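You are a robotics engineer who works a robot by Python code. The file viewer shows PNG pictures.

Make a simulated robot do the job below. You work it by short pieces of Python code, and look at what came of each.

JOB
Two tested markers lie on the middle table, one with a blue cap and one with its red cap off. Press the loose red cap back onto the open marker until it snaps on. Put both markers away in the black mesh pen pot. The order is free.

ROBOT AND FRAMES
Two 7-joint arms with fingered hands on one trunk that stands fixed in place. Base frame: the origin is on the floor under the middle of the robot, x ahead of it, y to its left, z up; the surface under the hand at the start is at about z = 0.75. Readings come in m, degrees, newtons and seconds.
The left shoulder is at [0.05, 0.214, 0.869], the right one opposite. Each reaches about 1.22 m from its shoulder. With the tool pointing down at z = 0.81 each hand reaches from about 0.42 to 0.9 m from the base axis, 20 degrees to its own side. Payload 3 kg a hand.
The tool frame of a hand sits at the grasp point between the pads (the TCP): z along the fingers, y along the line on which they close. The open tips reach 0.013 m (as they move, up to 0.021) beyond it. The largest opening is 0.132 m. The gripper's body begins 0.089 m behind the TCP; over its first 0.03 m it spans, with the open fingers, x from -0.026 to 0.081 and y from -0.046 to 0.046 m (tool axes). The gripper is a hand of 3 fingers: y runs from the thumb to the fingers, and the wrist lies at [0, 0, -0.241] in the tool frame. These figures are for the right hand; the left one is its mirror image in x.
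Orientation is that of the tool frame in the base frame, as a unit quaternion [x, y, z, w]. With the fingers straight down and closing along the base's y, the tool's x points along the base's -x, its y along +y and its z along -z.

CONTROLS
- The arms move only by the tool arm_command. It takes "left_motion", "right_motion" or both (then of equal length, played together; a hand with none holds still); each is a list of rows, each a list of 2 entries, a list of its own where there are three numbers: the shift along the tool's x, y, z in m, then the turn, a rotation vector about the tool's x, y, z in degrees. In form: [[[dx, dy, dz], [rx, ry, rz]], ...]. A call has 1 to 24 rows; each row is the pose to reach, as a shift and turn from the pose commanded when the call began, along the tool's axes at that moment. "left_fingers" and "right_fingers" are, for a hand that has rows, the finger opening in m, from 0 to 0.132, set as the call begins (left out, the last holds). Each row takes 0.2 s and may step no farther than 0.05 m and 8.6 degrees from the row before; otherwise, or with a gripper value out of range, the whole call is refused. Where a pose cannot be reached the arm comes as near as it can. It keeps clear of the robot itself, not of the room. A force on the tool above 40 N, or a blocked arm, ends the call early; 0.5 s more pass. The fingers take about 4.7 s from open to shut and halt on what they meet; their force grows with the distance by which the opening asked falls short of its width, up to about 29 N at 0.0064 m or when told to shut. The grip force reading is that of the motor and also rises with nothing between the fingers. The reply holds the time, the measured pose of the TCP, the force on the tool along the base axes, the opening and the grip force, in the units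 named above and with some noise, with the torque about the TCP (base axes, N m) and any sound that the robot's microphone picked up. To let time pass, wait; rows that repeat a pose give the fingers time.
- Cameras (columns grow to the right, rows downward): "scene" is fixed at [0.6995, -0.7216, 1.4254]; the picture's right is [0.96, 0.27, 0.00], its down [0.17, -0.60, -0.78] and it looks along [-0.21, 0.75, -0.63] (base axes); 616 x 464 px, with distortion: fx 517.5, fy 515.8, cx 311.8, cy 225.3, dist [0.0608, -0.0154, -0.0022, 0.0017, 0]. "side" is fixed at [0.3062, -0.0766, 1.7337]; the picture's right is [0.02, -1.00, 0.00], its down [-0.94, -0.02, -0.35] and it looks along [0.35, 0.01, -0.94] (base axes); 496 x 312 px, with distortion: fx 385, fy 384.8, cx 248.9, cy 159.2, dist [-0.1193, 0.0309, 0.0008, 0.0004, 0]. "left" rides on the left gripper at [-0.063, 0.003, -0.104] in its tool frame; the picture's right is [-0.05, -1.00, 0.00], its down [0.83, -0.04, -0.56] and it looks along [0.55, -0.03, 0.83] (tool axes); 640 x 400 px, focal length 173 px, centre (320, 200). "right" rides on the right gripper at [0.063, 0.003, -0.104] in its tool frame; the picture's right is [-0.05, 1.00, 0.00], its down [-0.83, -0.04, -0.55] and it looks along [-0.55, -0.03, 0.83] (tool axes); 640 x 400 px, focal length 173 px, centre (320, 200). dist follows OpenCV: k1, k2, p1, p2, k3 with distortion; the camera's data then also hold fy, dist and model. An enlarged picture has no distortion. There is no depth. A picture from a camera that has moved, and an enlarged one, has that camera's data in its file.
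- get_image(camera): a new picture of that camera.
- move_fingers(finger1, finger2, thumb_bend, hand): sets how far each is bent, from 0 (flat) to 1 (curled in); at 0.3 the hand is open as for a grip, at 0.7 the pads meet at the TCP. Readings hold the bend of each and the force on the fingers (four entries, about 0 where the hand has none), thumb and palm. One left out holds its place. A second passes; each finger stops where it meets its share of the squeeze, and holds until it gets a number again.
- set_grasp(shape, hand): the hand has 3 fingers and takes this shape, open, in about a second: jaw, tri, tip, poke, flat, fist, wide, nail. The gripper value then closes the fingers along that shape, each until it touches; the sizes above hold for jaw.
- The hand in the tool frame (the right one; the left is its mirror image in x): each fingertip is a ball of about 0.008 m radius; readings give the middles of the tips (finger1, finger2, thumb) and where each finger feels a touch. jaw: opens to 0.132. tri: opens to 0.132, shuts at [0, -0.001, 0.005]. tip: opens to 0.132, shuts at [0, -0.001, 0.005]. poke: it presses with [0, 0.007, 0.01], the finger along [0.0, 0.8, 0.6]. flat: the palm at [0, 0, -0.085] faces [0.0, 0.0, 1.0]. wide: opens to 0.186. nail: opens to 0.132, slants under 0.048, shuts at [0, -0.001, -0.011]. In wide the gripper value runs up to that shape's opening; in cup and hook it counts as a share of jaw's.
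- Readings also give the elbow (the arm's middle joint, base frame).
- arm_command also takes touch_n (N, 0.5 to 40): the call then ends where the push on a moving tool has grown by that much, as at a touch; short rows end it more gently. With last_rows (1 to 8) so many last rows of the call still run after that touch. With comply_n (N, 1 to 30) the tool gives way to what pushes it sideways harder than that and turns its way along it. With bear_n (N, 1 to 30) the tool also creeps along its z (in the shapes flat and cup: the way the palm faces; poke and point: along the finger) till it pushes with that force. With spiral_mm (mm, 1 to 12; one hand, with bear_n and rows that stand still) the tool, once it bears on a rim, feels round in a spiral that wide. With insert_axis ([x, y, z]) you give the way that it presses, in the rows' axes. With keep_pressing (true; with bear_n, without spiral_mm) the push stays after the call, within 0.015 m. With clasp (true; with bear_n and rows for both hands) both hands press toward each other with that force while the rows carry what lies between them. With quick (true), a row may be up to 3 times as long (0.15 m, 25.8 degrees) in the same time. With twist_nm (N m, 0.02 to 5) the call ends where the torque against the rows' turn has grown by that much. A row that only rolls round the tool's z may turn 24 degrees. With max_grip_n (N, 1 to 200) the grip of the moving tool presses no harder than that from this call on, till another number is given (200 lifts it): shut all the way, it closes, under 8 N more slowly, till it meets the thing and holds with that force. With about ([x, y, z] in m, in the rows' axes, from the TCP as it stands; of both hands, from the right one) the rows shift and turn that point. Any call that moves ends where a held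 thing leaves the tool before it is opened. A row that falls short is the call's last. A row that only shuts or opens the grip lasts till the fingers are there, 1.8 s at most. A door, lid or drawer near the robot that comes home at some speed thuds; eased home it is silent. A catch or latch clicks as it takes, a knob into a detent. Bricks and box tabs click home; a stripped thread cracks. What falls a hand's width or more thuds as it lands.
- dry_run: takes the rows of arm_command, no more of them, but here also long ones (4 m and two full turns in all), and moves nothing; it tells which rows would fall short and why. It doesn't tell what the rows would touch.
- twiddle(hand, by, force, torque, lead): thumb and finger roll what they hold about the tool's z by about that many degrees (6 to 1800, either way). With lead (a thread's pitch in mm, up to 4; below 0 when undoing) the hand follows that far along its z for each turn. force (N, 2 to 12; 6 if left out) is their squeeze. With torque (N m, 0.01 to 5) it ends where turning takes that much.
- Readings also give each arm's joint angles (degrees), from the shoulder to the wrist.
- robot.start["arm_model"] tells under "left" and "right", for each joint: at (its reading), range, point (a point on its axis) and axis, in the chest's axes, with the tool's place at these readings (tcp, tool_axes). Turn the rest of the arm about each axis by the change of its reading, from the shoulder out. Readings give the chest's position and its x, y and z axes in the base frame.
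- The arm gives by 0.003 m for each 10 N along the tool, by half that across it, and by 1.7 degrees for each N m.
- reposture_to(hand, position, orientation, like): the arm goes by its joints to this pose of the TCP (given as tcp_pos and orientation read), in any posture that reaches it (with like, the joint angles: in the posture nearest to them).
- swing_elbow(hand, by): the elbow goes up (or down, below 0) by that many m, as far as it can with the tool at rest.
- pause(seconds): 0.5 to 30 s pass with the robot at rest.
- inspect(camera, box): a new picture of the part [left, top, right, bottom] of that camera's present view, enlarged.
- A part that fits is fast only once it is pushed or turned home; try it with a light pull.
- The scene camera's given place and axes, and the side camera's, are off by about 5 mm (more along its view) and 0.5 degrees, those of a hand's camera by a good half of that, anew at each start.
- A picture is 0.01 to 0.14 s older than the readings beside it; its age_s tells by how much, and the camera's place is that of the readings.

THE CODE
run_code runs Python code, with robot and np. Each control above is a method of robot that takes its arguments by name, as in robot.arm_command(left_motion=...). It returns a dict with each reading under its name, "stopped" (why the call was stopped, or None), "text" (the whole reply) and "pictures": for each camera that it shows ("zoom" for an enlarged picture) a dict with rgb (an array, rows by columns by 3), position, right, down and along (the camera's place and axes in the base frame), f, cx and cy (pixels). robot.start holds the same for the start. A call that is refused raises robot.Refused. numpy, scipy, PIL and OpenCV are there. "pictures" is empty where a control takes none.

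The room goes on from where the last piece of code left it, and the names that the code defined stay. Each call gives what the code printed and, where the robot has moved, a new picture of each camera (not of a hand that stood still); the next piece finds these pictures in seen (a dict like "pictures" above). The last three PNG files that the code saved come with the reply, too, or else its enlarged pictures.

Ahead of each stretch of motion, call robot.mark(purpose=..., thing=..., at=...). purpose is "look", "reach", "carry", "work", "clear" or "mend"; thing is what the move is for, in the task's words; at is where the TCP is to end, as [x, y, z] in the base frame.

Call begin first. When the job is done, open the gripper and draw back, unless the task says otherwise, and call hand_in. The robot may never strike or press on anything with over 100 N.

Request:
begin()

```text
The code runs in /workdir/runs/start0.
t: 0.0
left_tcp_pos: [0.594, 0.2122, 1.0911]
left_orientation: [0.034, 0.999, 0.001, 0.001]
left_contact_force: [0.0, 0.0, 0.6]
left_wrist_torque: [0.0, -0.02, -0.01]
left_opening: 0.1318
left_gripper_force: 0.0
left_shape: jaw
left_bend: [0.3, 0.3, 0.3]
left_finger forces: [0.0, 0.1, 0.0, 0.0, 0.1, 0.1]
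left_fingertips: [[-0.0112, 0.0738, 0.0051], [0.0123, 0.0734, 0.005], [0.0003, -0.0752, 0.0036]]
left_joint angles: [2.7, 7.4, -2.0, 16.9, 3.6, 30.0, 84.9]
left_elbow: [0.3505, 0.2078, 1.4341]
right_tcp_pos: [0.5373, -0.3295, 1.1286]
right_orientation: [0.034, 0.999, 0.0, 0.0]
right_contact_force: [-0.1, -0.1, 0.6]
right_wrist_torque: [0.01, -0.01, -0.03]
right_opening: 0.132
right_gripper_force: 0.0
right_shape: jaw
right_bend: [0.3, 0.3, 0.3]
right_finger forces: [0.0, 0.0, 0.1, 0.1, 0.0, 0.0]
right_fingertips: [[0.0122, 0.0739, 0.0048], [-0.0113, 0.074, 0.0051], [0.0004, -0.0751, 0.0036]]
right_joint angles: [13.3, 5.2, 0.0, 17.7, -0.1, 31.2, -99.4]
right_elbow: [0.2979, -0.2712, 1.4602]
chest position: [0.0002, -0.0006, 0.9524]
chest axes: [[1.0, 0.0, 0.0], [0.0, 1.0, 0.0], [0.0, 0.0, 1.0]]
at 0 s; pictures: scene, right, left, side
```

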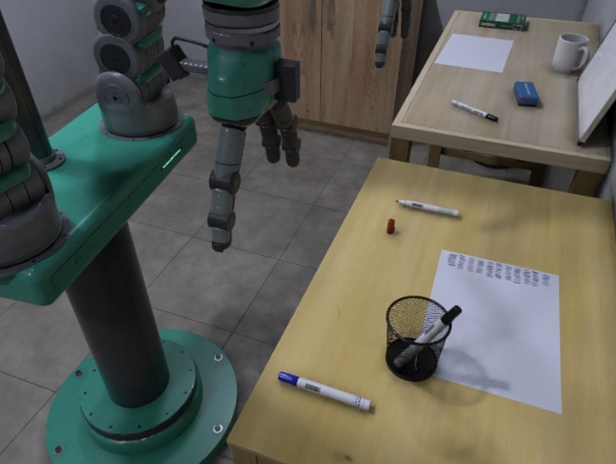

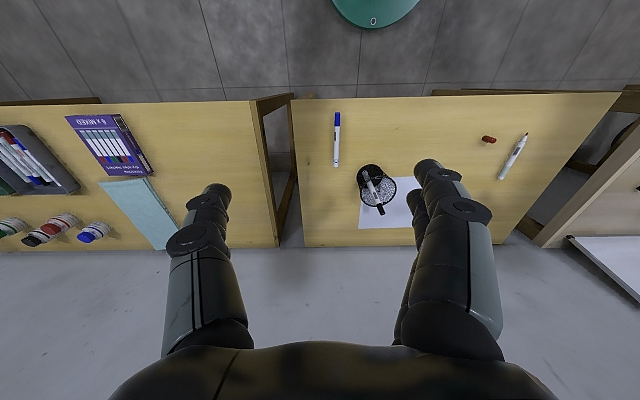

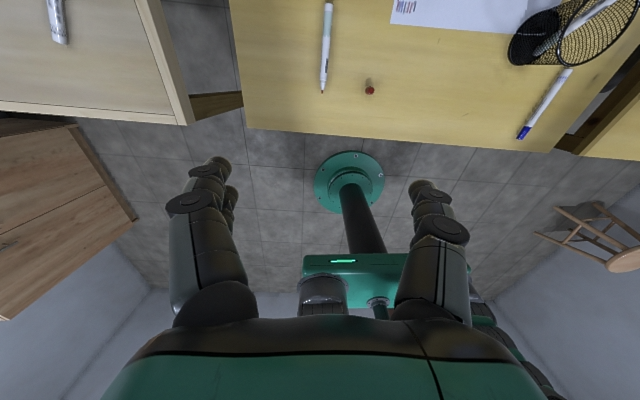

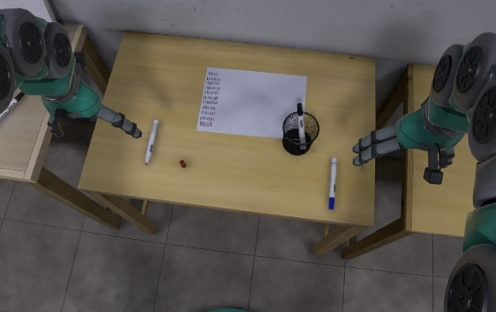

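```python
import json
print(robot.start.keys())
print(robot.start["arm_model"])
for k,v in robot.start["pictures"].items():
    print(k,{a:(b if a!='rgb' else b.shape) for a,b in v.items()})
from PIL import Image
def sv(p,name): Image.fromarray(p['rgb'].astype(np.uint8)).save(name)
Z={}
r=robot.inspect(camera="scene",box=[370,180,480,262]); Z['s1']=r['pictures']['zoom']
print({a:(b if a!='rgb' else b.shape) for a,b in Z['s1'].items()})
r=robot.inspect(camera="side",box=[120,105,220,180]); Z['d1']=r['pictures']['zoom']
r=robot.inspect(camera="left",box=[280,0,420,105]); Z['l1']=r['pictures']['zoom']
```

```text
dict_keys(['stopped', 'text', 't', 'left_tcp_pos', 'left_orientation', 'left_contact_force', 'left_wrist_torque', 'left_opening', 'left_gripper_force', 'left_shape', 'left_bend', 'left_finger forces', 'left_fingertips', 'left_joint angles', 'left_elbow', 'right_tcp_pos', 'right_orientation', 'right_contact_force', 'right_wrist_torque', 'right_opening', 'right_gripper_force', 'right_shape', 'right_bend', 'right_finger forces', 'right_fingertips', 'right_joint angles', 'right_elbow', 'chest position', 'chest axes', 'pictures', 'arm_model'])
{'left': {'at': [2.68, 7.41, -1.96, 16.92, 3.63, 30.02, 84.91], 'range': [[-141.0, 141.0], [-24.0, 37.0], [-36.0, 36.0], [-17.0, 37.0], [-164.0, 164.0], [-39.0, 39.0], [-172.0, 172.0]], 'point': [[0.05, 0.2138, -0.085], [0.0791, 0.2151, 0.1484], [0.1365, 0.2152, 0.2886], [0.3487, 0.2074, 0.4813], [0.4245, 0.209, 0.4814], [0.5934, 0.2125, 0.378], [0.5934, 0.2125, 0.318]], 'axis': [[0.0, 0.0, 1.0], [-0.1403, 2.9967, 0.0], [-1.8492, -0.0866, 0.7569], [-0.0831, 3.9911, 0.2534], [-0.9998, -0.0208, -0.0007], [-0.0623, 2.9994, 0.0], [0.0001, 0.0, 1.0]], 'slides': [False, False, False, False, False, False, False], 'tcp': [0.5933, 0.2125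, 0.1366], 'tool_axes': [[-0.9977, 0.068, 0.0001], [0.068, 0.9977, 0.0], [-0.0001, 0.0, -1.0]]}, 'right': {'at': [13.27, 5.25, 0.04, 17.67, -0.09, 31.2, -99.4], 'range': [[-141.0, 141.0], [-24.0, 37.0], [-36.0, 36.0], [-17.0, 37.0], [-164.0, 164.0], [-39.0, 39.0], [-172.0, 172.0]], 'point': [[0.05, -0.2137, -0.085], [0.0702, -0.2185, 0.1499], [0.1102, -0.228, 0.2958], [0.2968, -0.2724, 0.507], [0.3703, -0.2898, 0.5117], [0.5374, -0.3293, 0.4158], [0.5374, -0.3293, 0.3558]], 'axis': [[0.0, 0.0, -1.0], [0.6887, 2.9199, 0.0], [1.8736, -0.4419, -0.5424], [0.9199, 3.8928, 0.006], [0.9713, -0.2296, 0.0623], [0.6902, 2.9195, -0.0002], [-0.0004, 0.0, -1.0]], 'slides': [False, False, False, False, False, False, False], 'tcp': [0.5373, -0.3293, 0.1745], 'tool_axes': [[-0.9977, 0.068, 0.0004], [0.068, 0.9977, 0.0], [-0.0004, 0.0, -1.0]]}}
scene {'position': array([ 0.6995, -0.7216,  1.4254]), 'right': array([0.9633, 0.2684, 0.    ]), 'down': array([ 0.1679, -0.6024, -0.7803]), 'along': array([-0.2095,  0.7517, -0.6254]), 'f': 517.5, 'cx': 311.8, 'cy': 225.3, 'fy': 515.8, 'dist': array([ 0.0608, -0.0154, -0.0022,  0.0017,  0.    ]), 'model': 'radial', 'age_s': 0.041, 'rgb': (464, 616, 3)}
right {'position': array([ 0.4752, -0.3235,  1.2332]), 'right': array([0.119 , 0.9929, 0.0025]), 'down': array([ 0.8249, -0.1003,  0.5564]), 'along': array([ 0.5527, -0.0642, -0.8309]), 'f': 173.1, 'cx': 320.0, 'cy': 200.0, 'age_s': 0.035, 'rgb': (400, 640, 3)}
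left {'position': array([0.6541, 0.2106, 1.194 ]), 'right': array([-1.620e-02, -9.999e-01, -5.000e-04]), 'down': array([-0.8311,  0.0132,  0.5559]), 'along': array([-0.5558,  0.0094, -0.8313]), 'f': 173.1, 'cx': 320.0, 'cy': 200.0, 'age_s': 0.044, 'rgb': (400, 640, 3)}
side {'position': array([ 0.3062, -0.0766,  1.7337]), 'right': array([ 0.023 , -0.9997,  0.    ]), 'down': array([-0.9365, -0.0216, -0.35  ]), 'along': array([ 0.3499,  0.0081, -0.9367]), 'f': 385.0, 'cx': 248.9, 'cy': 159.2, 'fy': 384.8, 'dist': array([-0.1193,  0.0309,  0.0008,  0.0004,  0.    ]), 'model': 'radial', 'age_s': 0.051, 'rgb': (312, 496, 3)}
{'position': array([ 0.6995, -0.7216,  1.4254]), 'right': array([0.9633, 0.2684, 0.    ]), 'down': array([ 0.1679, -0.6024, -0.7803]), 'along': array([-0.2095,  0.7517, -0.6254]), 'f': 2909.3, 'cx': -324.6, 'cy': 254.9, 'age_s': 0.041, 'rgb': (462, 616, 3)}
at 0 s; pictures: 002_zoom.png, 003_zoom.png, 004_zoom.png
```

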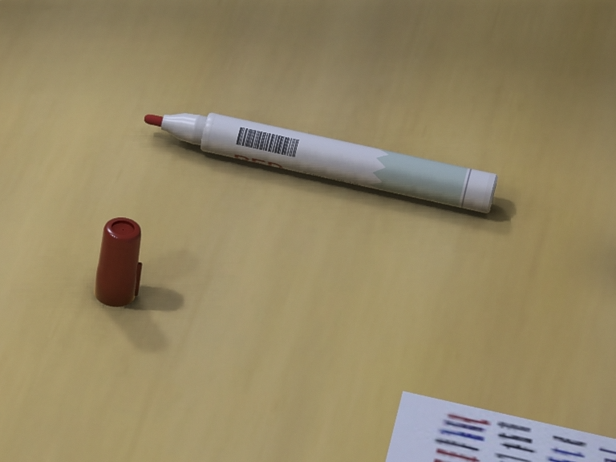

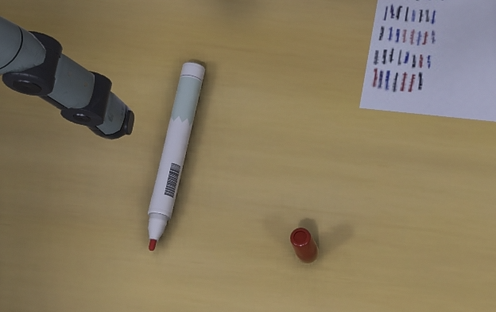

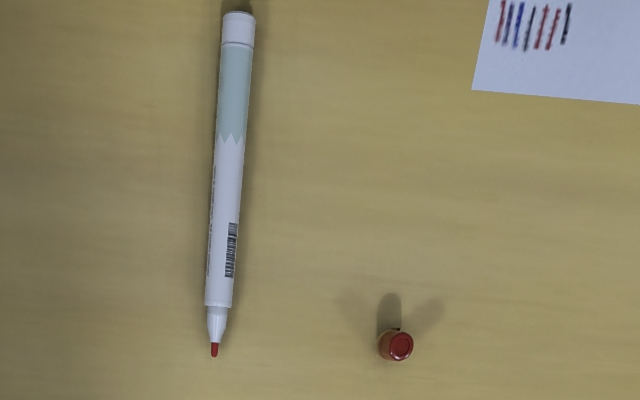

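```python
def zoom(cam,box,name=None):
    p=robot.inspect(camera=cam,box=box)['pictures']['zoom']
    if name: Z[name]=p
    return p
zoom("scene",[368,209,414,244],'s_cap')
zoom("scene",[360,280,490,390],'s_pot')
zoom("scene",[268,350,388,440],'s_blue')
```

```text
at 0 s; pictures: 005_zoom.png, 006_zoom.png, 007_zoom.png
```

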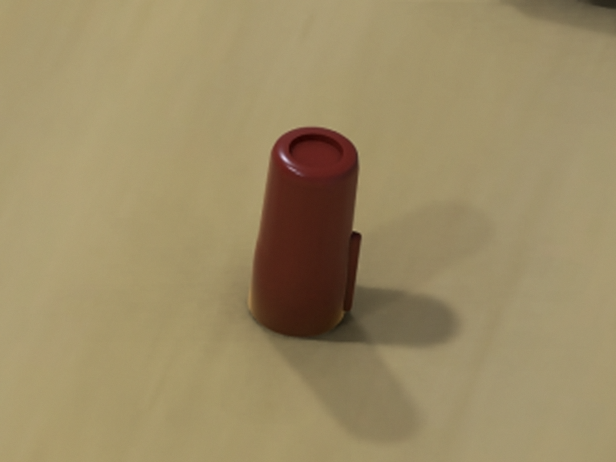

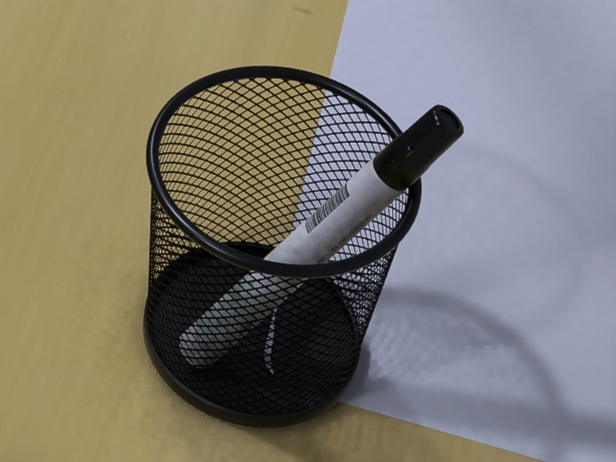

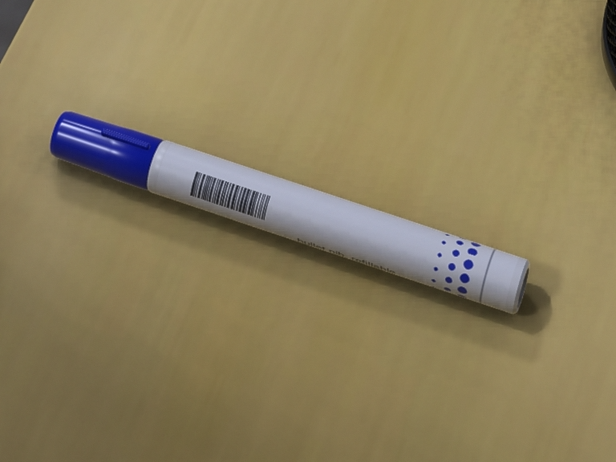

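```python
zoom("side",[255,95,355,165],'d_pot')
zoom("side",[285,150,385,218],'d_blue')
zoom("right",[300,100,460,225],'r_blue')
```

```text
at 0 s; pictures: 008_zoom.png, 009_zoom.png, 010_zoom.png
```

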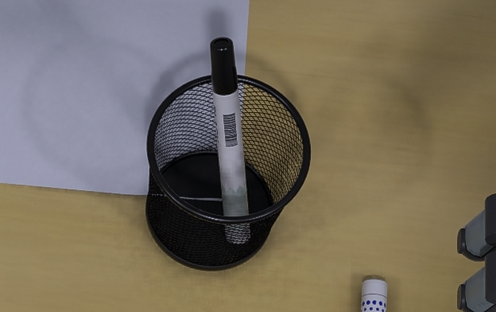

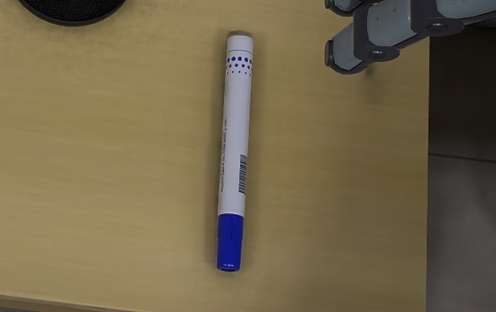

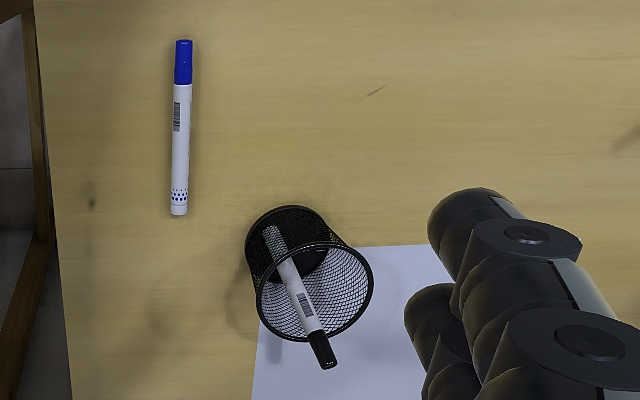

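```python
np.set_printoptions(precision=4,suppress=True,linewidth=160)
def ray(p,u,v):
    d=p['along']+p['right']*(u-p['cx'])/p['f']+p['down']*(v-p['cy'])/p.get('fy',p['f'])
    return np.array(p['position']),d/np.linalg.norm(d)
def onz(p,u,v,z):
    o,d=ray(p,u,v); return o+d*(z-o[2])/d[2]
def tri(*obs):
    A=np.zeros((3,3));b=np.zeros(3);R=[]
    for p,u,v in obs:
        o,d=ray(p,u,v);M=np.eye(3)-np.outer(d,d);A+=M;b+=M@o;R.append((o,M))
    x=np.linalg.solve(A,b)
    return x,np.array([np.linalg.norm(M@(x-o)) for o,M in R])
def proj(p,X):
    d=np.array(X)-p['position'];z=d@p['along']
    return np.array([p['cx']+p['f']*(d@p['right'])/z,p['cy']+p.get('fy',p['f'])*(d@p['down'])/z])
print('red tip',tri((Z['s1'],144,119),(Z['d1'],152,250),(Z['l1'],214,357)))
print('red shoulder',tri((Z['s1'],206,133),(Z['d1'],159,213),(Z['l1'],218,305)))
print('red end',tri((Z['s1'],493,193),(Z['d1'],195,65),(Z['l1'],238,15)))
print('cap top',tri((Z['s1'],122,228),(Z['d1'],300.5,237),(Z['l1'],401,346),(Z['s_cap'],316,151)))
print('blue cap end',tri((Z['s_blue'],56,133),(Z['d_blue'],228,269),(Z['r_blue'],184,41)))
print('blue cap joint',tri((Z['s_blue'],157,166),(Z['d_blue'],231,215),(Z['r_blue'],183,84)))
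print('blue end',tri((Z['s_blue'],523,287),(Z['d_blue'],240,37),(Z['r_blue'],179,213)))
print('black top',tri((Z['s_pot'],449,119),(Z['d_pot'],221,43),(Z['r_blue'],329,365)))
print('paper corner',tri((Z['s1'],403,392),(Z['d1'],360,107),(Z['l1'],472,90)))
zoom("right",[465,115,545,190],'r_red')
zoom("left",[490,0,640,145],'l_blue')
zoom("left",[345,70,395,105],'l_cap')
```

```text
red tip (array([0.6367, 0.2053, 0.7663]), array([0.0079, 0.0069, 0.0014]))
red shoulder (array([0.6611, 0.203 , 0.7669]), array([0.0083, 0.0081, 0.0012]))
red end (array([0.7682, 0.1925, 0.7674]), array([0.0071, 0.0086, 0.0028]))
cap top (array([0.6392, 0.1064, 0.7865]), array([0.0054, 0.0082, 0.0033, 0.0051]))
blue cap end (array([ 0.5335, -0.2864,  0.7669]), array([0.0061, 0.0035, 0.0043]))
blue cap joint (array([ 0.5646, -0.2894,  0.7675]), array([0.0058, 0.0035, 0.0035]))
blue end (array([ 0.6725, -0.3   ,  0.7691]), array([0.0056, 0.0039, 0.0025]))
black top (array([ 0.7677, -0.1942,  0.8863]), array([0.0046, 0.0049, 0.0021]))
paper corner (array([0.7449, 0.0805, 0.757 ]), array([0.0062, 0.008 , 0.003 ]))
at 0 s; pictures: 011_zoom.png, 012_zoom.png, 013_zoom.png
```

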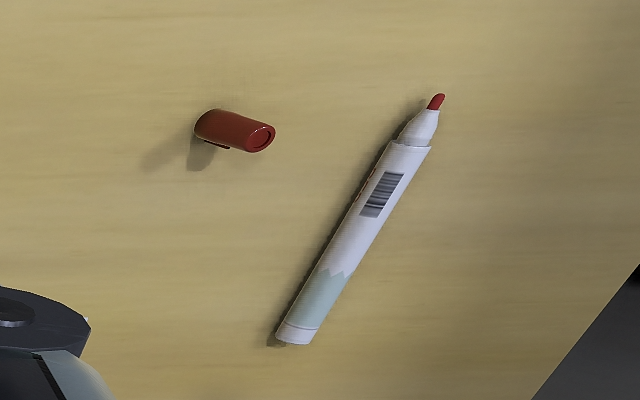

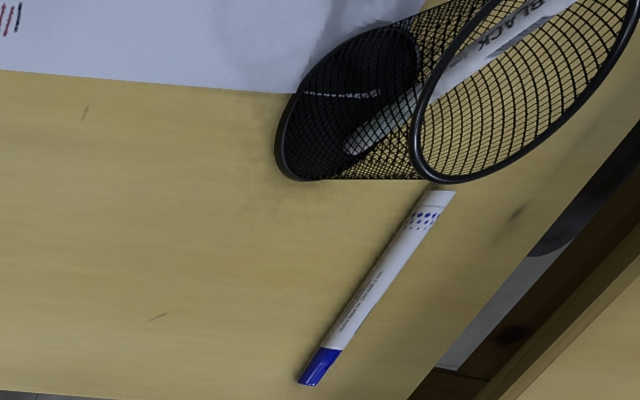

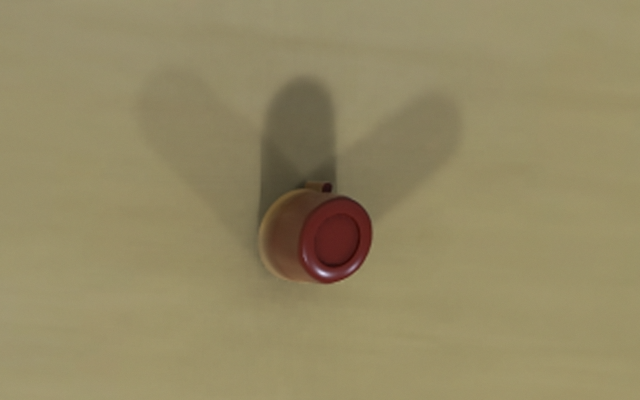

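```python
zoom("scene",[150,95,360,260],'s_hand')
zoom("side",[335,105,465,190],'d_hand')
zoom("left",[150,130,490,340],'l_fing')
```

```text
at 0 s; pictures: 014_zoom.png, 015_zoom.png, 016_zoom.png
```

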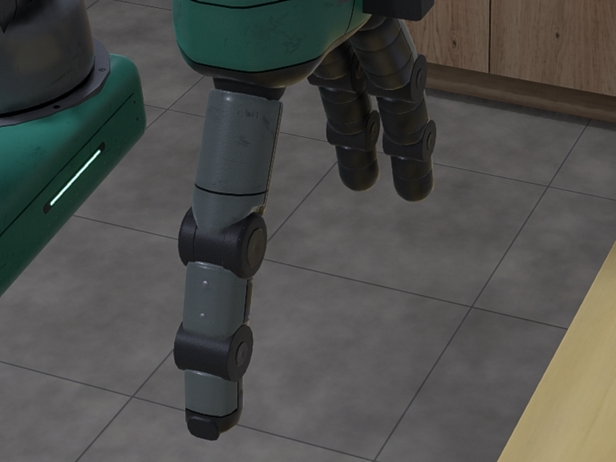

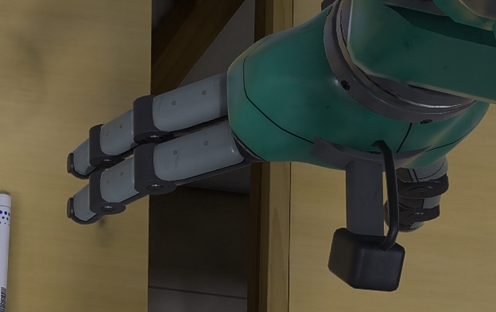

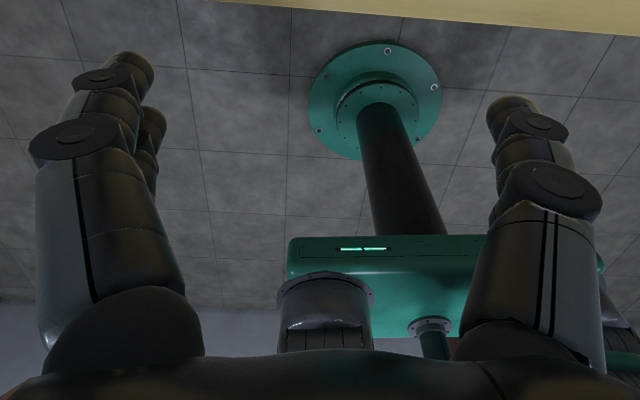

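```python
import cv2
from scipy.spatial.transform import Rotation as Rot
from scipy.optimize import least_squares
S=robot.start
def pose(r,h): return np.array(r[h+'_tcp_pos']),Rot.from_quat(r[h+'_orientation']).as_matrix()
print(S['left_orientation'],S['left_tcp_pos'],S['left_joint angles'])
def sphere_outline(p,C,rad,n=60):
    o=np.array(p['position']);d=C-o;L=np.linalg.norm(d);d/=L
    a=np.cross(d,[0.3,0.5,0.8]);a/=np.linalg.norm(a);b=np.cross(d,a)
    s=rad/L;c=np.sqrt(1-s*s)
    return np.array([proj(p,o+d*c+s*(a*np.cos(t)+b*np.sin(t))) for t in np.linspace(0,2*np.pi,n)])
def draw(im,pts,col=(255,0,0),closed=False):
    cv2.polylines(im,[np.round(np.array(pts)*16).astype(np.int32)],closed,col,1,cv2.LINE_AA,4)
def gam(p,g=0.6): return np.ascontiguousarray((255*(p['rgb']/255.)**g).astype(np.uint8))
def ov_tips(p,r,h,im=None):
    if im is None: im=gam(p)
    P,R=pose(r,h)
    for t in r[h+'_fingertips']:
        draw(im,sphere_outline(p,P+R@np.array(t),0.008))
    return im
a=zoom("left",[165,145,277,215],'lf1');b=zoom("left",[375,160,487,230],'lf2')
c=zoom("right",[375,145,487,215],'rf1');d=zoom("right",[165,165,277,235],'rf2')
im=np.vstack([np.hstack([ov_tips(a,S,'left'),ov_tips(b,S,'left')]),np.hstack([ov_tips(d,S,'right'),ov_tips(c,S,'right')])])
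Image.fromarray(im).save('o1.png')
Image.fromarray(ov_tips(Z['s_hand'],S,'right')).save('o2.png')
e=zoom("side",[340,135,400,173],'d_rt');f=zoom("side",[100,110,160,148],'d_lt')
Image.fromarray(np.hstack([ov_tips(f,S,'left')[:310,:490],ov_tips(e,S,'right')[:310,:490]])).save('o3.png')
```

```text
[0.034, 0.999, 0.001, 0.001] [0.594, 0.2122, 1.0911] [2.7, 7.4, -2.0, 16.9, 3.6, 30.0, 84.9]
at 0 s; pictures: o1.png, o2.png, o3.png
```

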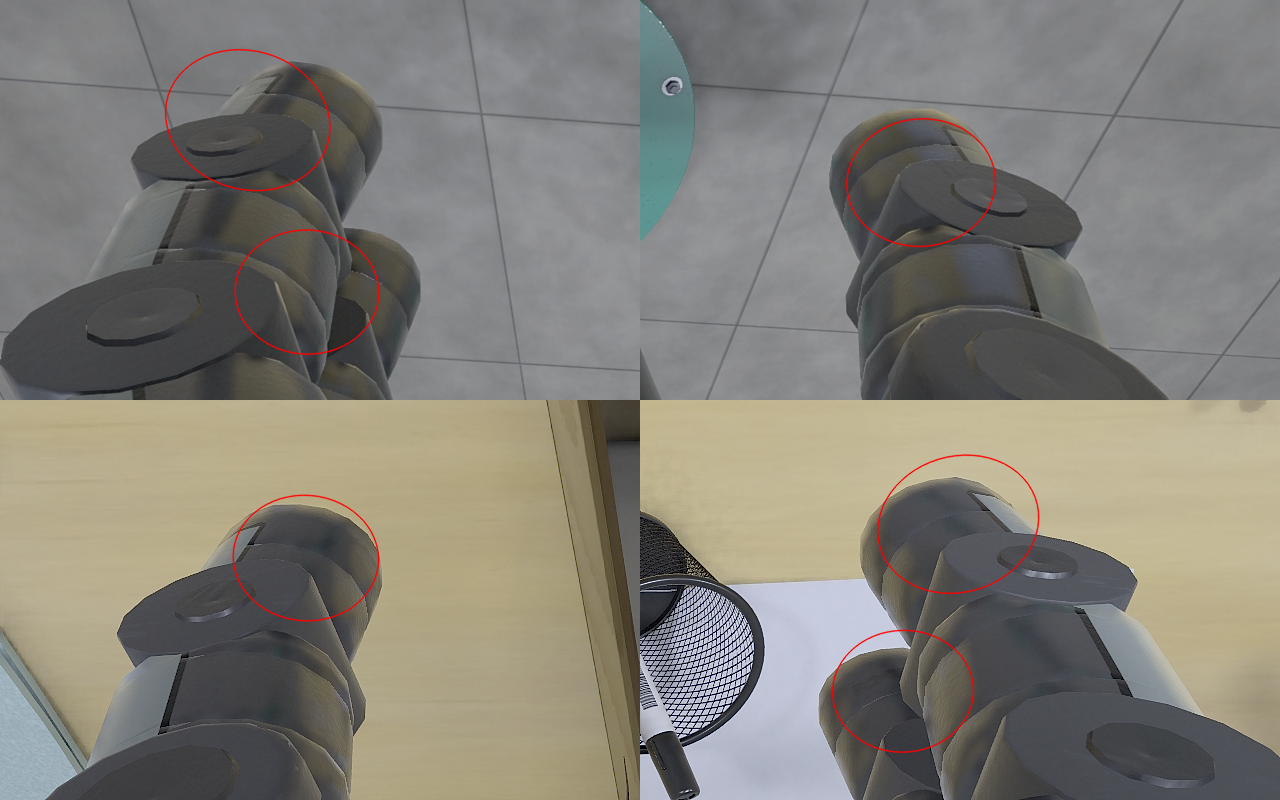

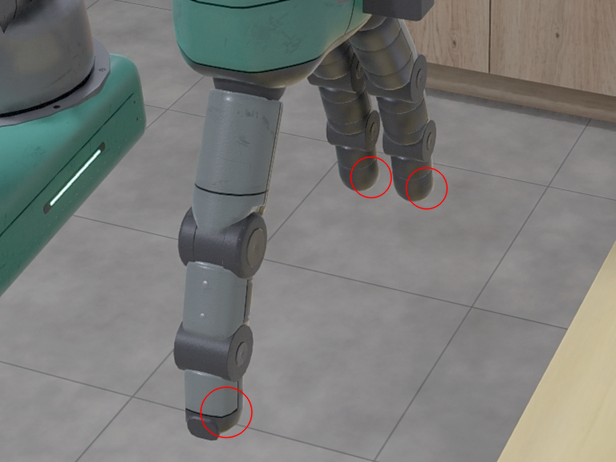

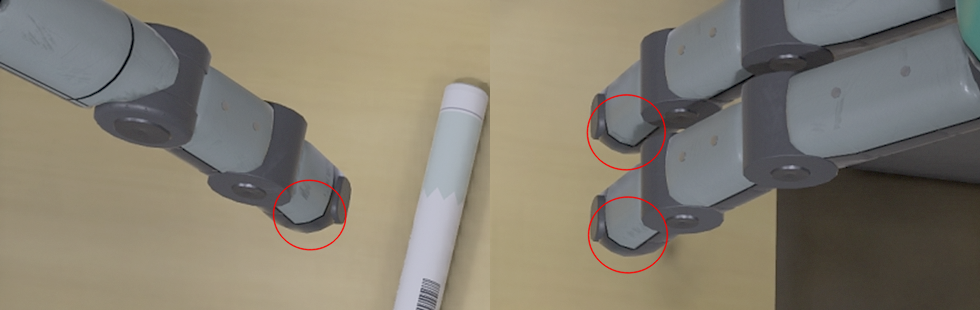

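```python
CAMS=['scene','side','left','right']
def camof(n): return {'s':'scene','d':'side','l':'left','r':'right'}[n[0]]
CAL={c:np.zeros(6) for c in CAMS}
def corr(p,cam,cal=None):
    x=(cal or CAL)[cam]
    M=np.column_stack([p['right'],p['down'],p['along']])
    M2=M@Rot.from_rotvec(x[3:]).as_matrix()
    q=dict(p);q['position']=np.array(p['position'])+M@x[:3];q['right'],q['down'],q['along']=M2.T
    return q
def C(n,cal=None): return corr(Z[n],camof(n),cal)
PTS={
'rtip':[('s1',144,119),('d1',152,250),('l1',214,357),('r_red',442,94)],
'rsh':[('s1',206,133),('d1',159,213),('l1',218,305),('r_red',411,144)],
'captop':[('s1',122,228),('d1',300.5,237),('l_cap',337,239),('s_cap',316,150),('r_red',260,138)],
'bend0':[('s_blue',58,134),('d_blue',228,269),('r_blue',184,41),('l_blue',307,384)],
'bj':[('s_blue',159,167),('d_blue',231,215),('r_blue',183,83.5),('l_blue',331,349)],
'bend':[('s_blue',523,287),('d_blue',240,37),('r_blue',179,212),('l_blue',441,190)],
'black':[('s_pot',449,119),('d_pot',221,43),('r_blue',329,365)],
'paper':[('s1',403,392),('d1',360,107),('l1',472,90)],
'knot':[('s_pot',302,10),('r_blue',376,91),('l_blue',157,318)],
}
def tipw(r,h,i):
    P,R=pose(r,h);return P+R@np.array(r[h+'_fingertips'][i])
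OUT=[('lf1',tipw(S,'left',0),[(300,62),(335,68),(360,83),(376,102),(382,122)]),
('lf1',tipw(S,'left',1),[(360,229),(390,238),(410,257),(420,282)]),
('lf2',tipw(S,'left',2),[(280,109),(245,112),(215,128),(197,150),(190,178)]),
('rf2',tipw(S,'right',2),[(290,104),(325,108),(355,123),(373,143),(381,170)]),
('rf1',tipw(S,'right',0),[(310,78),(275,84),(245,102),(226,125),(221,150)]),
('rf1',tipw(S,'right',1),[(245,248),(215,255),(190,275),(179,305)])]
KN=[('s_hand',tipw(S,'right',0),(358,171)),('s_hand',tipw(S,'right',1),(412,181)),('s_hand',tipw(S,'right',2),(213,408)),
('d_lt',tipw(S,'left',2),(309,198)),('d_rt',tipw(S,'right',1),(137,116)),('d_rt',tipw(S,'right',0),(138,219))]
def BA(verbose=True):
    names=list(PTS)
    X0=np.concatenate([tri(*[(C(n),u,v) for n,u,v in PTS[k]])[0] for k in names])
    x0=np.concatenate([np.concatenate([CAL[c] for c in CAMS]),[0.008],X0])
    def res(x,show=False):
        cal={c:x[6*i:6*i+6] for i,c in enumerate(CAMS)};rad=x[24];out=[];cache={}
        def CC(n):
            if n not in cache: cache[n]=C(n,cal)
            return cache[n]
        for c in CAMS:
            s=1 if c in('scene','side') else .55
            out+=list(cal[c][:3]/(np.array([.004,.004,.007])*s))+list(cal[c][3:]/np.radians(.45*s))
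        out.append((rad-.008)/.0005)
        def pe(n,X,uv):
            p=CC(n);z=(X-p['position'])@p['along'];return (proj(p,X)-uv)*z/p['f']
        for j,k in enumerate(names):
            X=x[25+3*j:28+3*j]
            e=[pe(n,X,(u,v)) for n,u,v in PTS[k]]
            if show: print(k,X,np.round(np.linalg.norm(e,axis=1)*1000,1))
            out+=list(np.ravel(e)/.0007)
        for n,X,uv in KN: out+=list(pe(n,X,uv)/.001)
        for n,X,pts in OUT:
            ee=[]
            for u,v in pts:
                o,d=ray(CC(n),u,v);ee.append(np.linalg.norm(np.cross(X-o,d))-rad)
            if show: print(n,np.round(np.array(ee)*1000,1))
            out+=list(np.array(ee)/.0008)
        return np.array(out)
    s=least_squares(res,x0,x_scale=.001,loss='soft_l1')
    for i,c in enumerate(CAMS):
        CAL[c]=s.x[6*i:6*i+6]
        if verbose: print(c,CAL[c][:3]*1000,np.degrees(CAL[c][3:]))
    if verbose: print('rad',s.x[24]);res(s.x,True)
    return {k:s.x[25+3*j:28+3*j] for j,k in enumerate(names)}
W=BA()
```

```text
scene [-0.2648  2.0206 -0.6127] [-0.0465  0.5363  0.1122]
side [-0.1176  1.639   3.6729] [-0.1614  0.0566 -0.212 ]
left [-2.6876  1.5212 -8.2305] [0.0523 0.2274 0.2719]
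right [ 0.7595 -1.3183 -2.4109] [ 0.1975 -0.0299 -0.0319]
rad 0.007905730588011148
rtip [0.6406 0.2063 0.76  ] [0.3 0.2 0.1 0.5]
rsh [0.6651 0.2042 0.7601] [0.7 1.2 0.2 0.2]
captop [0.6443 0.1057 0.7829] [0.2 0.4 0.4 0.4 0.3]
bend0 [ 0.5344 -0.2856  0.7598] [0.3 1.1 0.6 0.3]
bj [ 0.5652 -0.2883  0.7592] [0.4 0.3 0.4 1.1]
bend [ 0.6746 -0.299   0.7594] [0.6 0.4 0.1 0.4]
black [ 0.7711 -0.1923  0.8789] [0.2 0.  0.2]
paper [0.7494 0.0791 0.7525] [0.1 0.3 0.2]
knot [ 0.5967 -0.0996  0.793 ] [129.6  47.6   0.2]
lf1 [-0.4 -0.2  0.1  0.3  0.3]
lf1 [-0.2 -0.2 -0.3 -0.2]
lf2 [ 0.8  0.3 -0.1 -0.2  0. ]
rf2 [ 1.1  0.5  0.2  0.  -0.1]
rf1 [-0.2 -0.3 -0.3  0.   0.1]
rf1 [-0.3 -0.3 -0.2  0. ]
at 0 s; pictures: none, as the robot has not moved
```

```python
PTS.pop('knot');W=BA()
# pot rim
rim=[('s_pot',[(153,150),(180,98),(260,71),(340,88),(395,130),(415,195),(385,250),(305,270),(230,255),(170,207)]),
('d_pot',[(151,145),(165,103),(200,81),(260,85),(295,115),(307,155),(290,197),(240,219),(195,213),(162,185)]),
('r_blue',[(259,297),(272,265),(315,244),(355,254),(372,285),(355,318),(300,339),(270,326)])]
def fitcirc(rim,x0):
    def res(x):
        return [np.linalg.norm(onz(C(n),u,v,x[2])[:2]-x[:2])-x[3] for n,pts in rim for u,v in pts]
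    s=least_squares(res,x0);return s.x,np.abs(s.fun).max()
POT,e=fitcirc(rim,[.71,-.19,.85,.04]);print('rim',POT,e)
print('black bottom',tri((C('s_pot'),194,353),(C('d_pot'),237,238),(C('r_blue'),270,231),(C('l_blue'),350,147)))
print('red end',tri((C('s1'),493,193),(C('d1'),195,66),(C('l1'),238,17),(C('r_red'),293,340)))
def width(n,a,b,X):
    p=C(n);o,d1=ray(p,*a);o,d2=ray(p,*b);return np.linalg.norm(X-o)*np.linalg.norm(d1-d2)
print('red dia',width('l1',(212,200),(241,201),np.array([.7,.2,.76])))
print('blue dia',width('d_blue',(222,130),(248,131),np.array([.61,-.29,.76])))
print('cap top dia',width('s_cap',(271,158),(358,162),W['captop']),'bottom',width('s_cap',(248,298),(347,304),W['captop']-[0,0,.03]))
print('cap bottom',tri((C('s_cap'),297,302),(C('r_red'),211,125),(C('l_cap'),300,236)))
for (u,v) in [(243,127),(556,151)]:
    print(onz(corr(S['pictures']['left'],'left'),u,v,.752))
```

```text
scene [ 0.1934  1.7626 -2.3364] [-0.0874  0.5098  0.1086]
side [-0.0635  1.465   3.4371] [-0.1772  0.044  -0.2049]
left [-2.4817  1.5188 -8.1969] [0.0815 0.1551 0.214 ]
right [ 0.8041 -1.3093 -2.431 ] [ 0.2243 -0.07   -0.0456]
rad 0.007938268875119258
rtip [0.6408 0.2068 0.759 ] [0.2 0.2 0.1 0.3]
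rsh [0.6653 0.2047 0.759 ] [0.6 1.2 0.3 0.2]
captop [0.6445 0.106  0.7821] [0.2 0.4 0.4 0.5 0.5]
bend0 [ 0.5344 -0.2857  0.7584] [0.3 1.  0.4 0.4]
bj [ 0.5653 -0.2885  0.7579] [0.4 0.3 0.3 1. ]
bend [ 0.675  -0.2991  0.758 ] [0.5 0.5 0.  0.4]
black [ 0.7717 -0.1922  0.878 ] [0.4 0.1 0.3]
paper [0.7498 0.0795 0.7515] [0.2 0.2 0.3]
lf1 [-0.4 -0.2  0.1  0.3  0.3]
lf1 [-0.2 -0.2 -0.3 -0.2]
lf2 [ 0.9  0.4  0.  -0.1 -0. ]
rf2 [ 1.2  0.5  0.1 -0.1 -0.2]
rf1 [-0.2 -0.3 -0.2  0.1  0.1]
rf1 [-0.3 -0.2 -0.1  0. ]
rim [ 0.7213 -0.1991  0.8468  0.0451] 0.0012622493858016962
black bottom (array([ 0.7025, -0.2159,  0.7568]), array([0.0002, 0.0007, 0.0018, 0.0012]))
red end (array([0.774 , 0.1939, 0.7596]), array([0.0003, 0.0007, 0.0005, 0.0005]))
red dia 0.014868341518990096
blue dia 0.014852304506518017
cap top dia 0.013136382440808357 bottom 0.015232759336518015
cap bottom (array([0.6448, 0.1055, 0.753 ]), array([0.0001, 0.0004, 0.0003]))
[0.5749 0.4001 0.752 ]
[ 0.5005 -0.4091  0.752 ]
at 0 s; pictures: none, as the robot has not moved
```

```python
from scipy.spatial.transform import Slerp
from scipy.interpolate import CubicSpline, BSpline
LAST=dict(S)
def upd(r):
    LAST.update({k:v for k,v in r.items() if k!='pictures'});return r
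def cur(h): return pose(LAST,h)
def unit(v): v=np.array(v,float);return v/np.linalg.norm(v)
def Rxz(x,z):
    z=unit(z);x=unit(np.array(x)-z*(np.array(x)@z));return np.column_stack([x,np.cross(z,x),z])
def Rdown(yaw):
    a=np.radians(yaw);return Rxz([-np.cos(a),-np.sin(a),0],[0,0,-1])
def torows(poses,base):
    P0,R0=base
    return [[(R0.T@(P-P0)).round(5).tolist(),np.degrees(Rot.from_matrix(R0.T@R).as_rotvec()).round(3).tolist()] for P,R in poses]
def ease(n,a=.25):
    t=np.linspace(0,1,1001);v=np.minimum(1,np.minimum(t,1-t)/a+.08);s=np.cumsum(v);s=(s-s[0])/(s[-1]-s[0])
    return np.interp(np.arange(1,n+1)/n,t,s)
def bez(pts,s):
    pts=[np.array(p,float) for p in pts]
    while len(pts)>1: pts=[a*(1-s)+b*s for a,b in zip(pts,pts[1:])]
    return pts[0]
def path(start,end,n,via=(),rs=(0,1),a=.25):
    sl=Slerp([0,1],Rot.from_matrix([start[1],end[1]]))
    return [(bez([start[0],*via,end[0]],s),sl(np.clip((s-rs[0])/(rs[1]-rs[0]),0,1)).as_matrix()) for s in ease(n,a)]
def steps(poses,base):
    q=[base]+poses
    return max(np.linalg.norm(a[0]-b[0]) for a,b in zip(q,q[1:])),max(np.degrees(Rot.from_matrix(a[1].T@b[1]).magnitude()) for a,b in zip(q,q[1:]))
def show(r,hs):
    print('t',r.get('t'),'stopped',r['stopped'])
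    for h in hs:
        print(h,{k[len(h)+1:]:v for k,v in r.items() if k.startswith(h+'_')})
    for l in r['text'].split('\n'):
        if not l.startswith(('left_','right_','chest','t:')): print('  >',l)
def go(left=None,right=None,**kw):
    if left: kw['left_motion']=torows(left,cur('left'))
    if right: kw['right_motion']=torows(right,cur('right'))
    r=upd(robot.arm_command(**kw));show(r,[h for h in('left','right') if h+'_motion' in kw]);return r
def Rpot(az,pitch):
    a,p=np.radians([az,pitch]);return Rxz([0,0,1],[np.cos(a)*np.cos(p),np.sin(a)*np.cos(p),-np.sin(p)])
G=(np.array([.568,-.289,.775]),Rdown(-5.4))
for az in (60,75,90):
    ps=[G,(G[0]+[0,0,.08],G[1]),(np.array([.704,-.19,.99]),Rpot(az,10)),(np.array([.704,-.185,.875]),Rpot(az,10))]
    r=robot.dry_run(right_motion=torows(ps,cur('right')));print(az,r['text'])
print(r.keys())
```

```text
60 every row is in reach
right fingertips at the last pose, as now bent (base frame): [[0.772, -0.216, 0.885], [0.769, -0.219, 0.862], [0.641, -0.144, 0.874]]
75 every row is in reach
right fingertips at the last pose, as now bent (base frame): [[0.777, -0.197, 0.886], [0.776, -0.201, 0.862], [0.632, -0.162, 0.874]]
90 every row is in reach
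right fingertips at the last pose, as now bent (base frame): [[0.778, -0.178, 0.885], [0.778, -0.182, 0.862], [0.629, -0.181, 0.874]]
dict_keys(['stopped', 'text', 'every row is in reach', 'right fingertips at the last pose, as now bent (base frame)', 'pictures'])
at 0 s; pictures: scene, side
```

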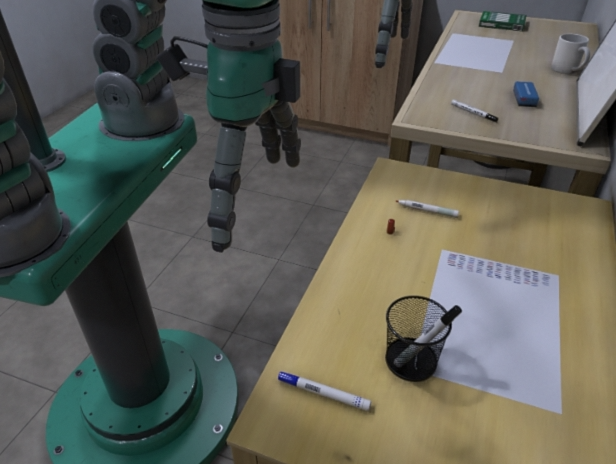

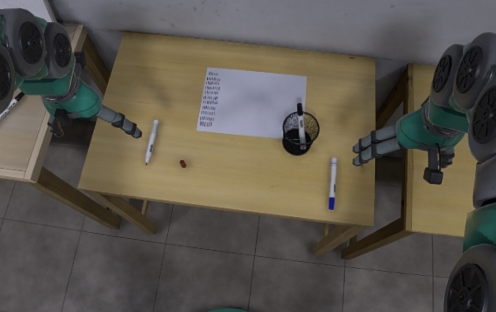

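```python
robot.mark(purpose="reach",thing="marker with the blue cap",at=[.5712,-.2892,.769])
ps=path(cur('right'),(np.array([.5712,-.2890,.800]),Rdown(-5.4)),18,via=[(.5712,-.289,.92)])
print(steps(ps,cur('right')))
r=go(right=ps,right_fingers=0.032)
R1=r
p=zoom("right",[224,95,416,275],'r_pre')
pc=C('r_pre');im=ov_tips(pc,r,'right')
draw(im,[proj(pc,W['bend0']),proj(pc,W['bend'])],(0,255,0))
Image.fromarray(im).save('o1.png')
```

```text
(np.float64(0.02772653698540593), np.float64(0.10580442454279336))
t 4.0 stopped None
right {'tcp_pos': [0.5721, -0.2908, 0.801], 'orientation': [0.048, 0.999, 0.001, 0.001], 'contact_force': [-0.2, 0.0, 0.1], 'wrist_torque': [-0.02, 0.0, 0.01], 'opening': 0.0308, 'gripper_force': 0.1, 'shape': 'jaw', 'bend': [0.6, 0.6, 0.61], 'finger forces': [0.1, 0.1, 0.0, 0.0, 0.0, 0.1], 'fingertips': [[0.0119, 0.0233, 0.005], [-0.0118, 0.0243, 0.0046], [-0.0001, -0.0251, 0.004]], 'joint angles': [9.2, 11.6, -1.3, 26.4, 3.6, 13.2, -95.1], 'elbow': [0.4331, -0.2646, 1.2878]}
  > right joints allow a turn about the tool's z of: [290.0, -100.0]
at 4 s; pictures: scene, right, side, o1.png
```

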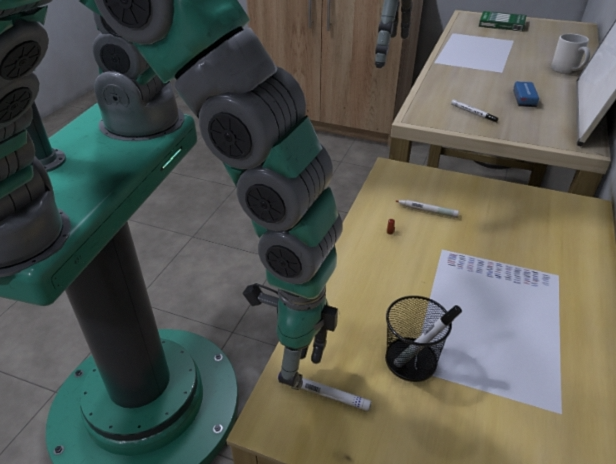

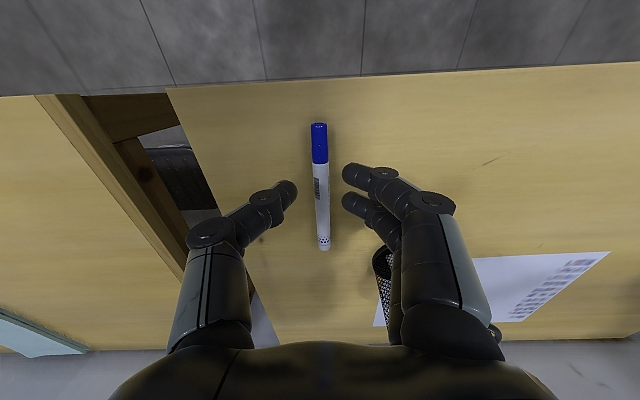

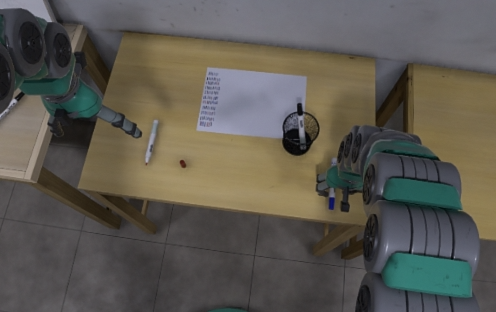

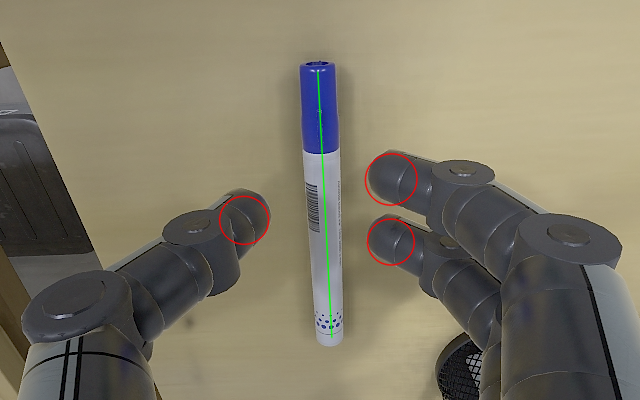

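```python
for i in range(3):
    g=robot.get_image(camera="right");print(g['text'],g['pictures']['right']['position'],g['pictures']['right']['along'])
print(R1['pictures'].keys(),R1['pictures']['right']['position'],Z['r_pre']['position'])
P,R=cur('right')
print(R.T@(Z['r_pre']['position']-P), pose(S,'right')[1].T@(S['pictures']['right']['position']-pose(S,'right')[0]), pose(S,'left')[1].T@(S['pictures']['left']['position']-pose(S,'left')[0]))
for uv in [(318,66),(321,156),(330,335)]:
    X=onz(C('r_pre'),*uv,.7585);print(X,R.T@(X-P))
zoom("scene",[255,320,385,418],'s_pre')
Image.fromarray(ov_tips(C('s_pre'),R1,'right')).save('o1.png')
```

```text
taken [ 0.5093 -0.2819  0.9055] [ 0.5491 -0.0799 -0.8319]
taken [ 0.5093 -0.2819  0.9055] [ 0.5491 -0.0799 -0.8319]
taken [ 0.5093 -0.2819  0.9055] [ 0.5491 -0.0799 -0.8319]
Traceback (most recent call last):
  File "code11", line 4, in <module>
    print(R1['pictures'].keys(),R1['pictures']['right']['position'],Z['r_pre']['position'])
                                ~~~~~~~~~~~~~~^^^^^^^^^
KeyError: 'right'
at 4 s; pictures: none, as the robot has not moved
```

```python
P,R=cur('right')
print(R.T@(Z['r_pre']['position']-P), pose(S,'right')[1].T@(S['pictures']['right']['position']-pose(S,'right')[0]), pose(S,'left')[1].T@(S['pictures']['left']['position']-pose(S,'left')[0]))
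for uv in [(318,66),(321,156),(330,335)]:
    X=onz(C('r_pre'),*uv,.7585);print(X,R.T@(X-P))
zoom("scene",[255,320,385,418],'s_pre')
Image.fromarray(ov_tips(C('s_pre'),R1,'right')).save('o1.png')
zoom("right",[266,150,378,220],'r_pre2')
Image.fromarray(ov_tips(C('r_pre2'),R1,'right')).save('o2.png')
```

```text
[ 0.0632  0.0031 -0.1046] [ 0.0624  0.0018 -0.1046] [-0.0603  0.0027 -0.1028]
[ 0.5327 -0.2852  0.7585] [0.0398 0.0017 0.0424]
[ 0.5667 -0.2891  0.7585] [0.0056 0.0011 0.0425]
[ 0.6724 -0.2996  0.7585] [-0.1006  0.0008  0.0427]
at 4 s; pictures: o1.png, o2.png
```

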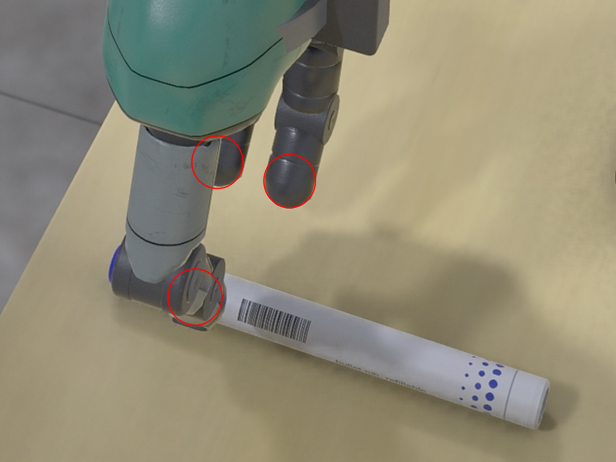

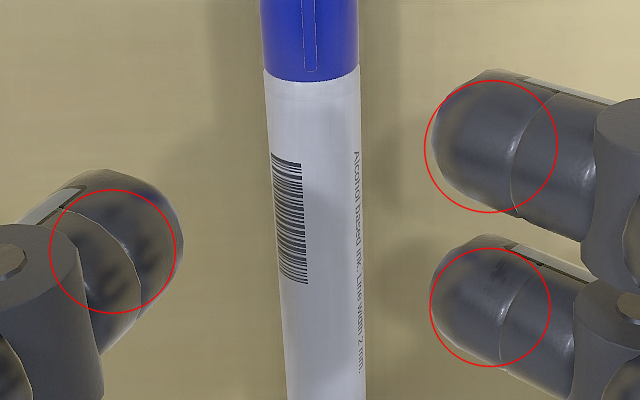

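```python
zs=[.005,.010,.015,.020,.025,.029,.031,.0325,.0335,.0345,.0355,.0365,.0375,.0385,.0395]
rows=[[[0,min(.0014,z*.1),z],[0,0,0]] for z in zs]
r=upd(robot.arm_command(right_motion=rows,right_fingers=.025,touch_n=1.5));show(r,['right']);R2=r
zoom("right",[266,150,378,220],'r_g')
Image.fromarray(ov_tips(C('r_g'),r,'right')).save('o2.png')
P,R=cur('right');print(R.T@(Z['r_g']['position']-P),Z['r_g']['position'])
```

```text
t 7.0 stopped stopped in row 12 (right hand): the force on the tool changed by as much as was asked; the commanded pose now lies on the row's line, as far along as the tool got
right {'tcp_pos': [0.5723, -0.2897, 0.7644], 'orientation': [0.048, 0.999, 0.0, 0.001], 'contact_force': [-0.3, 0.1, 0.6], 'wrist_torque': [0.0, -0.01, 0.02], 'opening': 0.025, 'gripper_force': 0.0, 'shape': 'jaw', 'bend': [0.63, 0.63, 0.62], 'finger forces': [0.0, 0.1, 0.0, 0.0, 0.5, 0.0], 'fingertips': [[0.0119, 0.0198, 0.0049], [-0.0119, 0.0204, 0.0051], [0.0, -0.0207, 0.0036]], 'touch': [None, None, [-0.0003, -0.0251, 0.0143]], 'joint angles': [8.9, 12.8, -1.1, 26.8, 3.2, 11.5, -94.8], 'elbow': [0.4495, -0.2677, 1.2662]}
  > right joints allow a turn about the tool's z of: [290.0, -100.0]
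  > stopped in row 12 (right hand): the force on the tool changed by as much as was asked; the commanded pose now lies on the row's line, as far along as the tool got
[ 0.0641  0.0039 -0.1042] [ 0.5087 -0.2797  0.8685]
at 7 s; pictures: scene, right, side, o2.png
```

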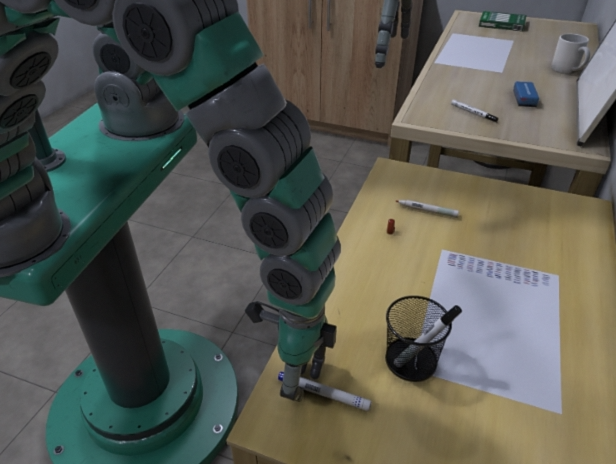

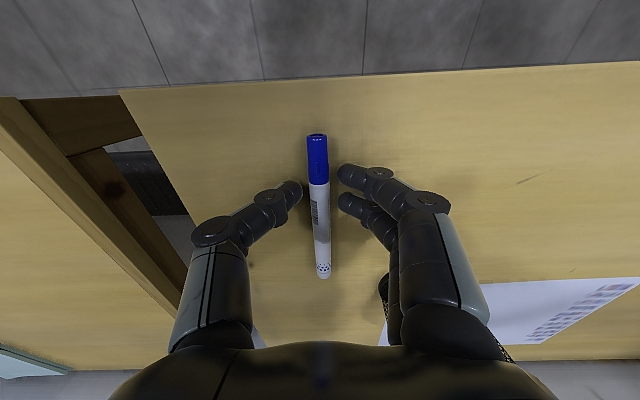

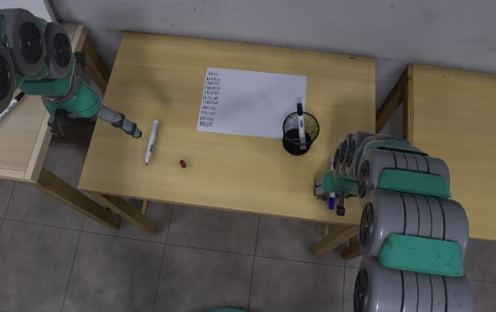

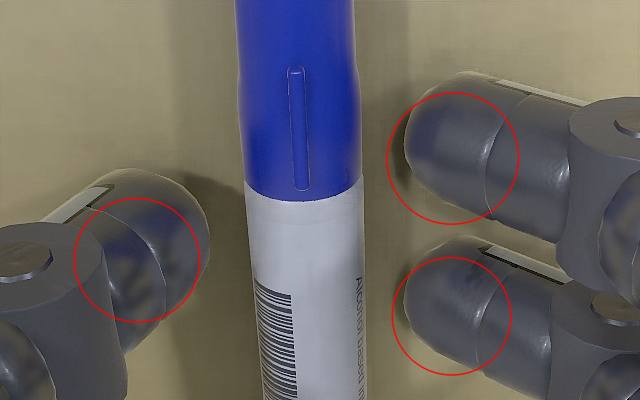

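```python
r=upd(robot.arm_command(right_motion=[[[0,0,0],[0,0,0]]],right_fingers=0.0,max_grip_n=15));show(r,['right']);R3=r
zoom("right",[266,150,378,220],'r_g2')
P,R=cur('right');print(R.T@(Z['r_g2']['position']-P),Z['r_g2']['position'])
```

```text
t 8.4 stopped None
right {'tcp_pos': [0.5723, -0.2897, 0.7645], 'orientation': [0.048, 0.999, 0.0, 0.001], 'contact_force': [1.1, 0.2, 0.8], 'mean force': [-0.13, -0.08, 0.9], 'wrist_torque': [-0.01, 0.01, -0.04], 'opening': 0.01, 'gripper_force': 15.1, 'shape': 'jaw', 'bend': [0.68, 0.67, 0.67], 'finger forces': [6.4, 6.5, 0.0, 0.1, 13.2, 0.0], 'fingertips': [[0.0127, 0.0122, 0.0049], [-0.0126, 0.0126, 0.0052], [0.0004, -0.0136, 0.0044]], 'touch': [[0.0103, 0.0069, 0.0067], [-0.0124, 0.0067, 0.0056], [-0.0002, -0.0074, 0.005]], 'joint angles': [8.9, 12.8, -1.1, 26.8, 3.2, 11.5, -94.8], 'elbow': [0.4475, -0.2671, 1.2658]}
  > right joints allow a turn about the tool's z of: [290.0, -100.0]
[ 0.0641  0.0039 -0.1042] [ 0.5087 -0.2797  0.8686]
at 8 s; pictures: scene, right, side, 039_zoom.png
```

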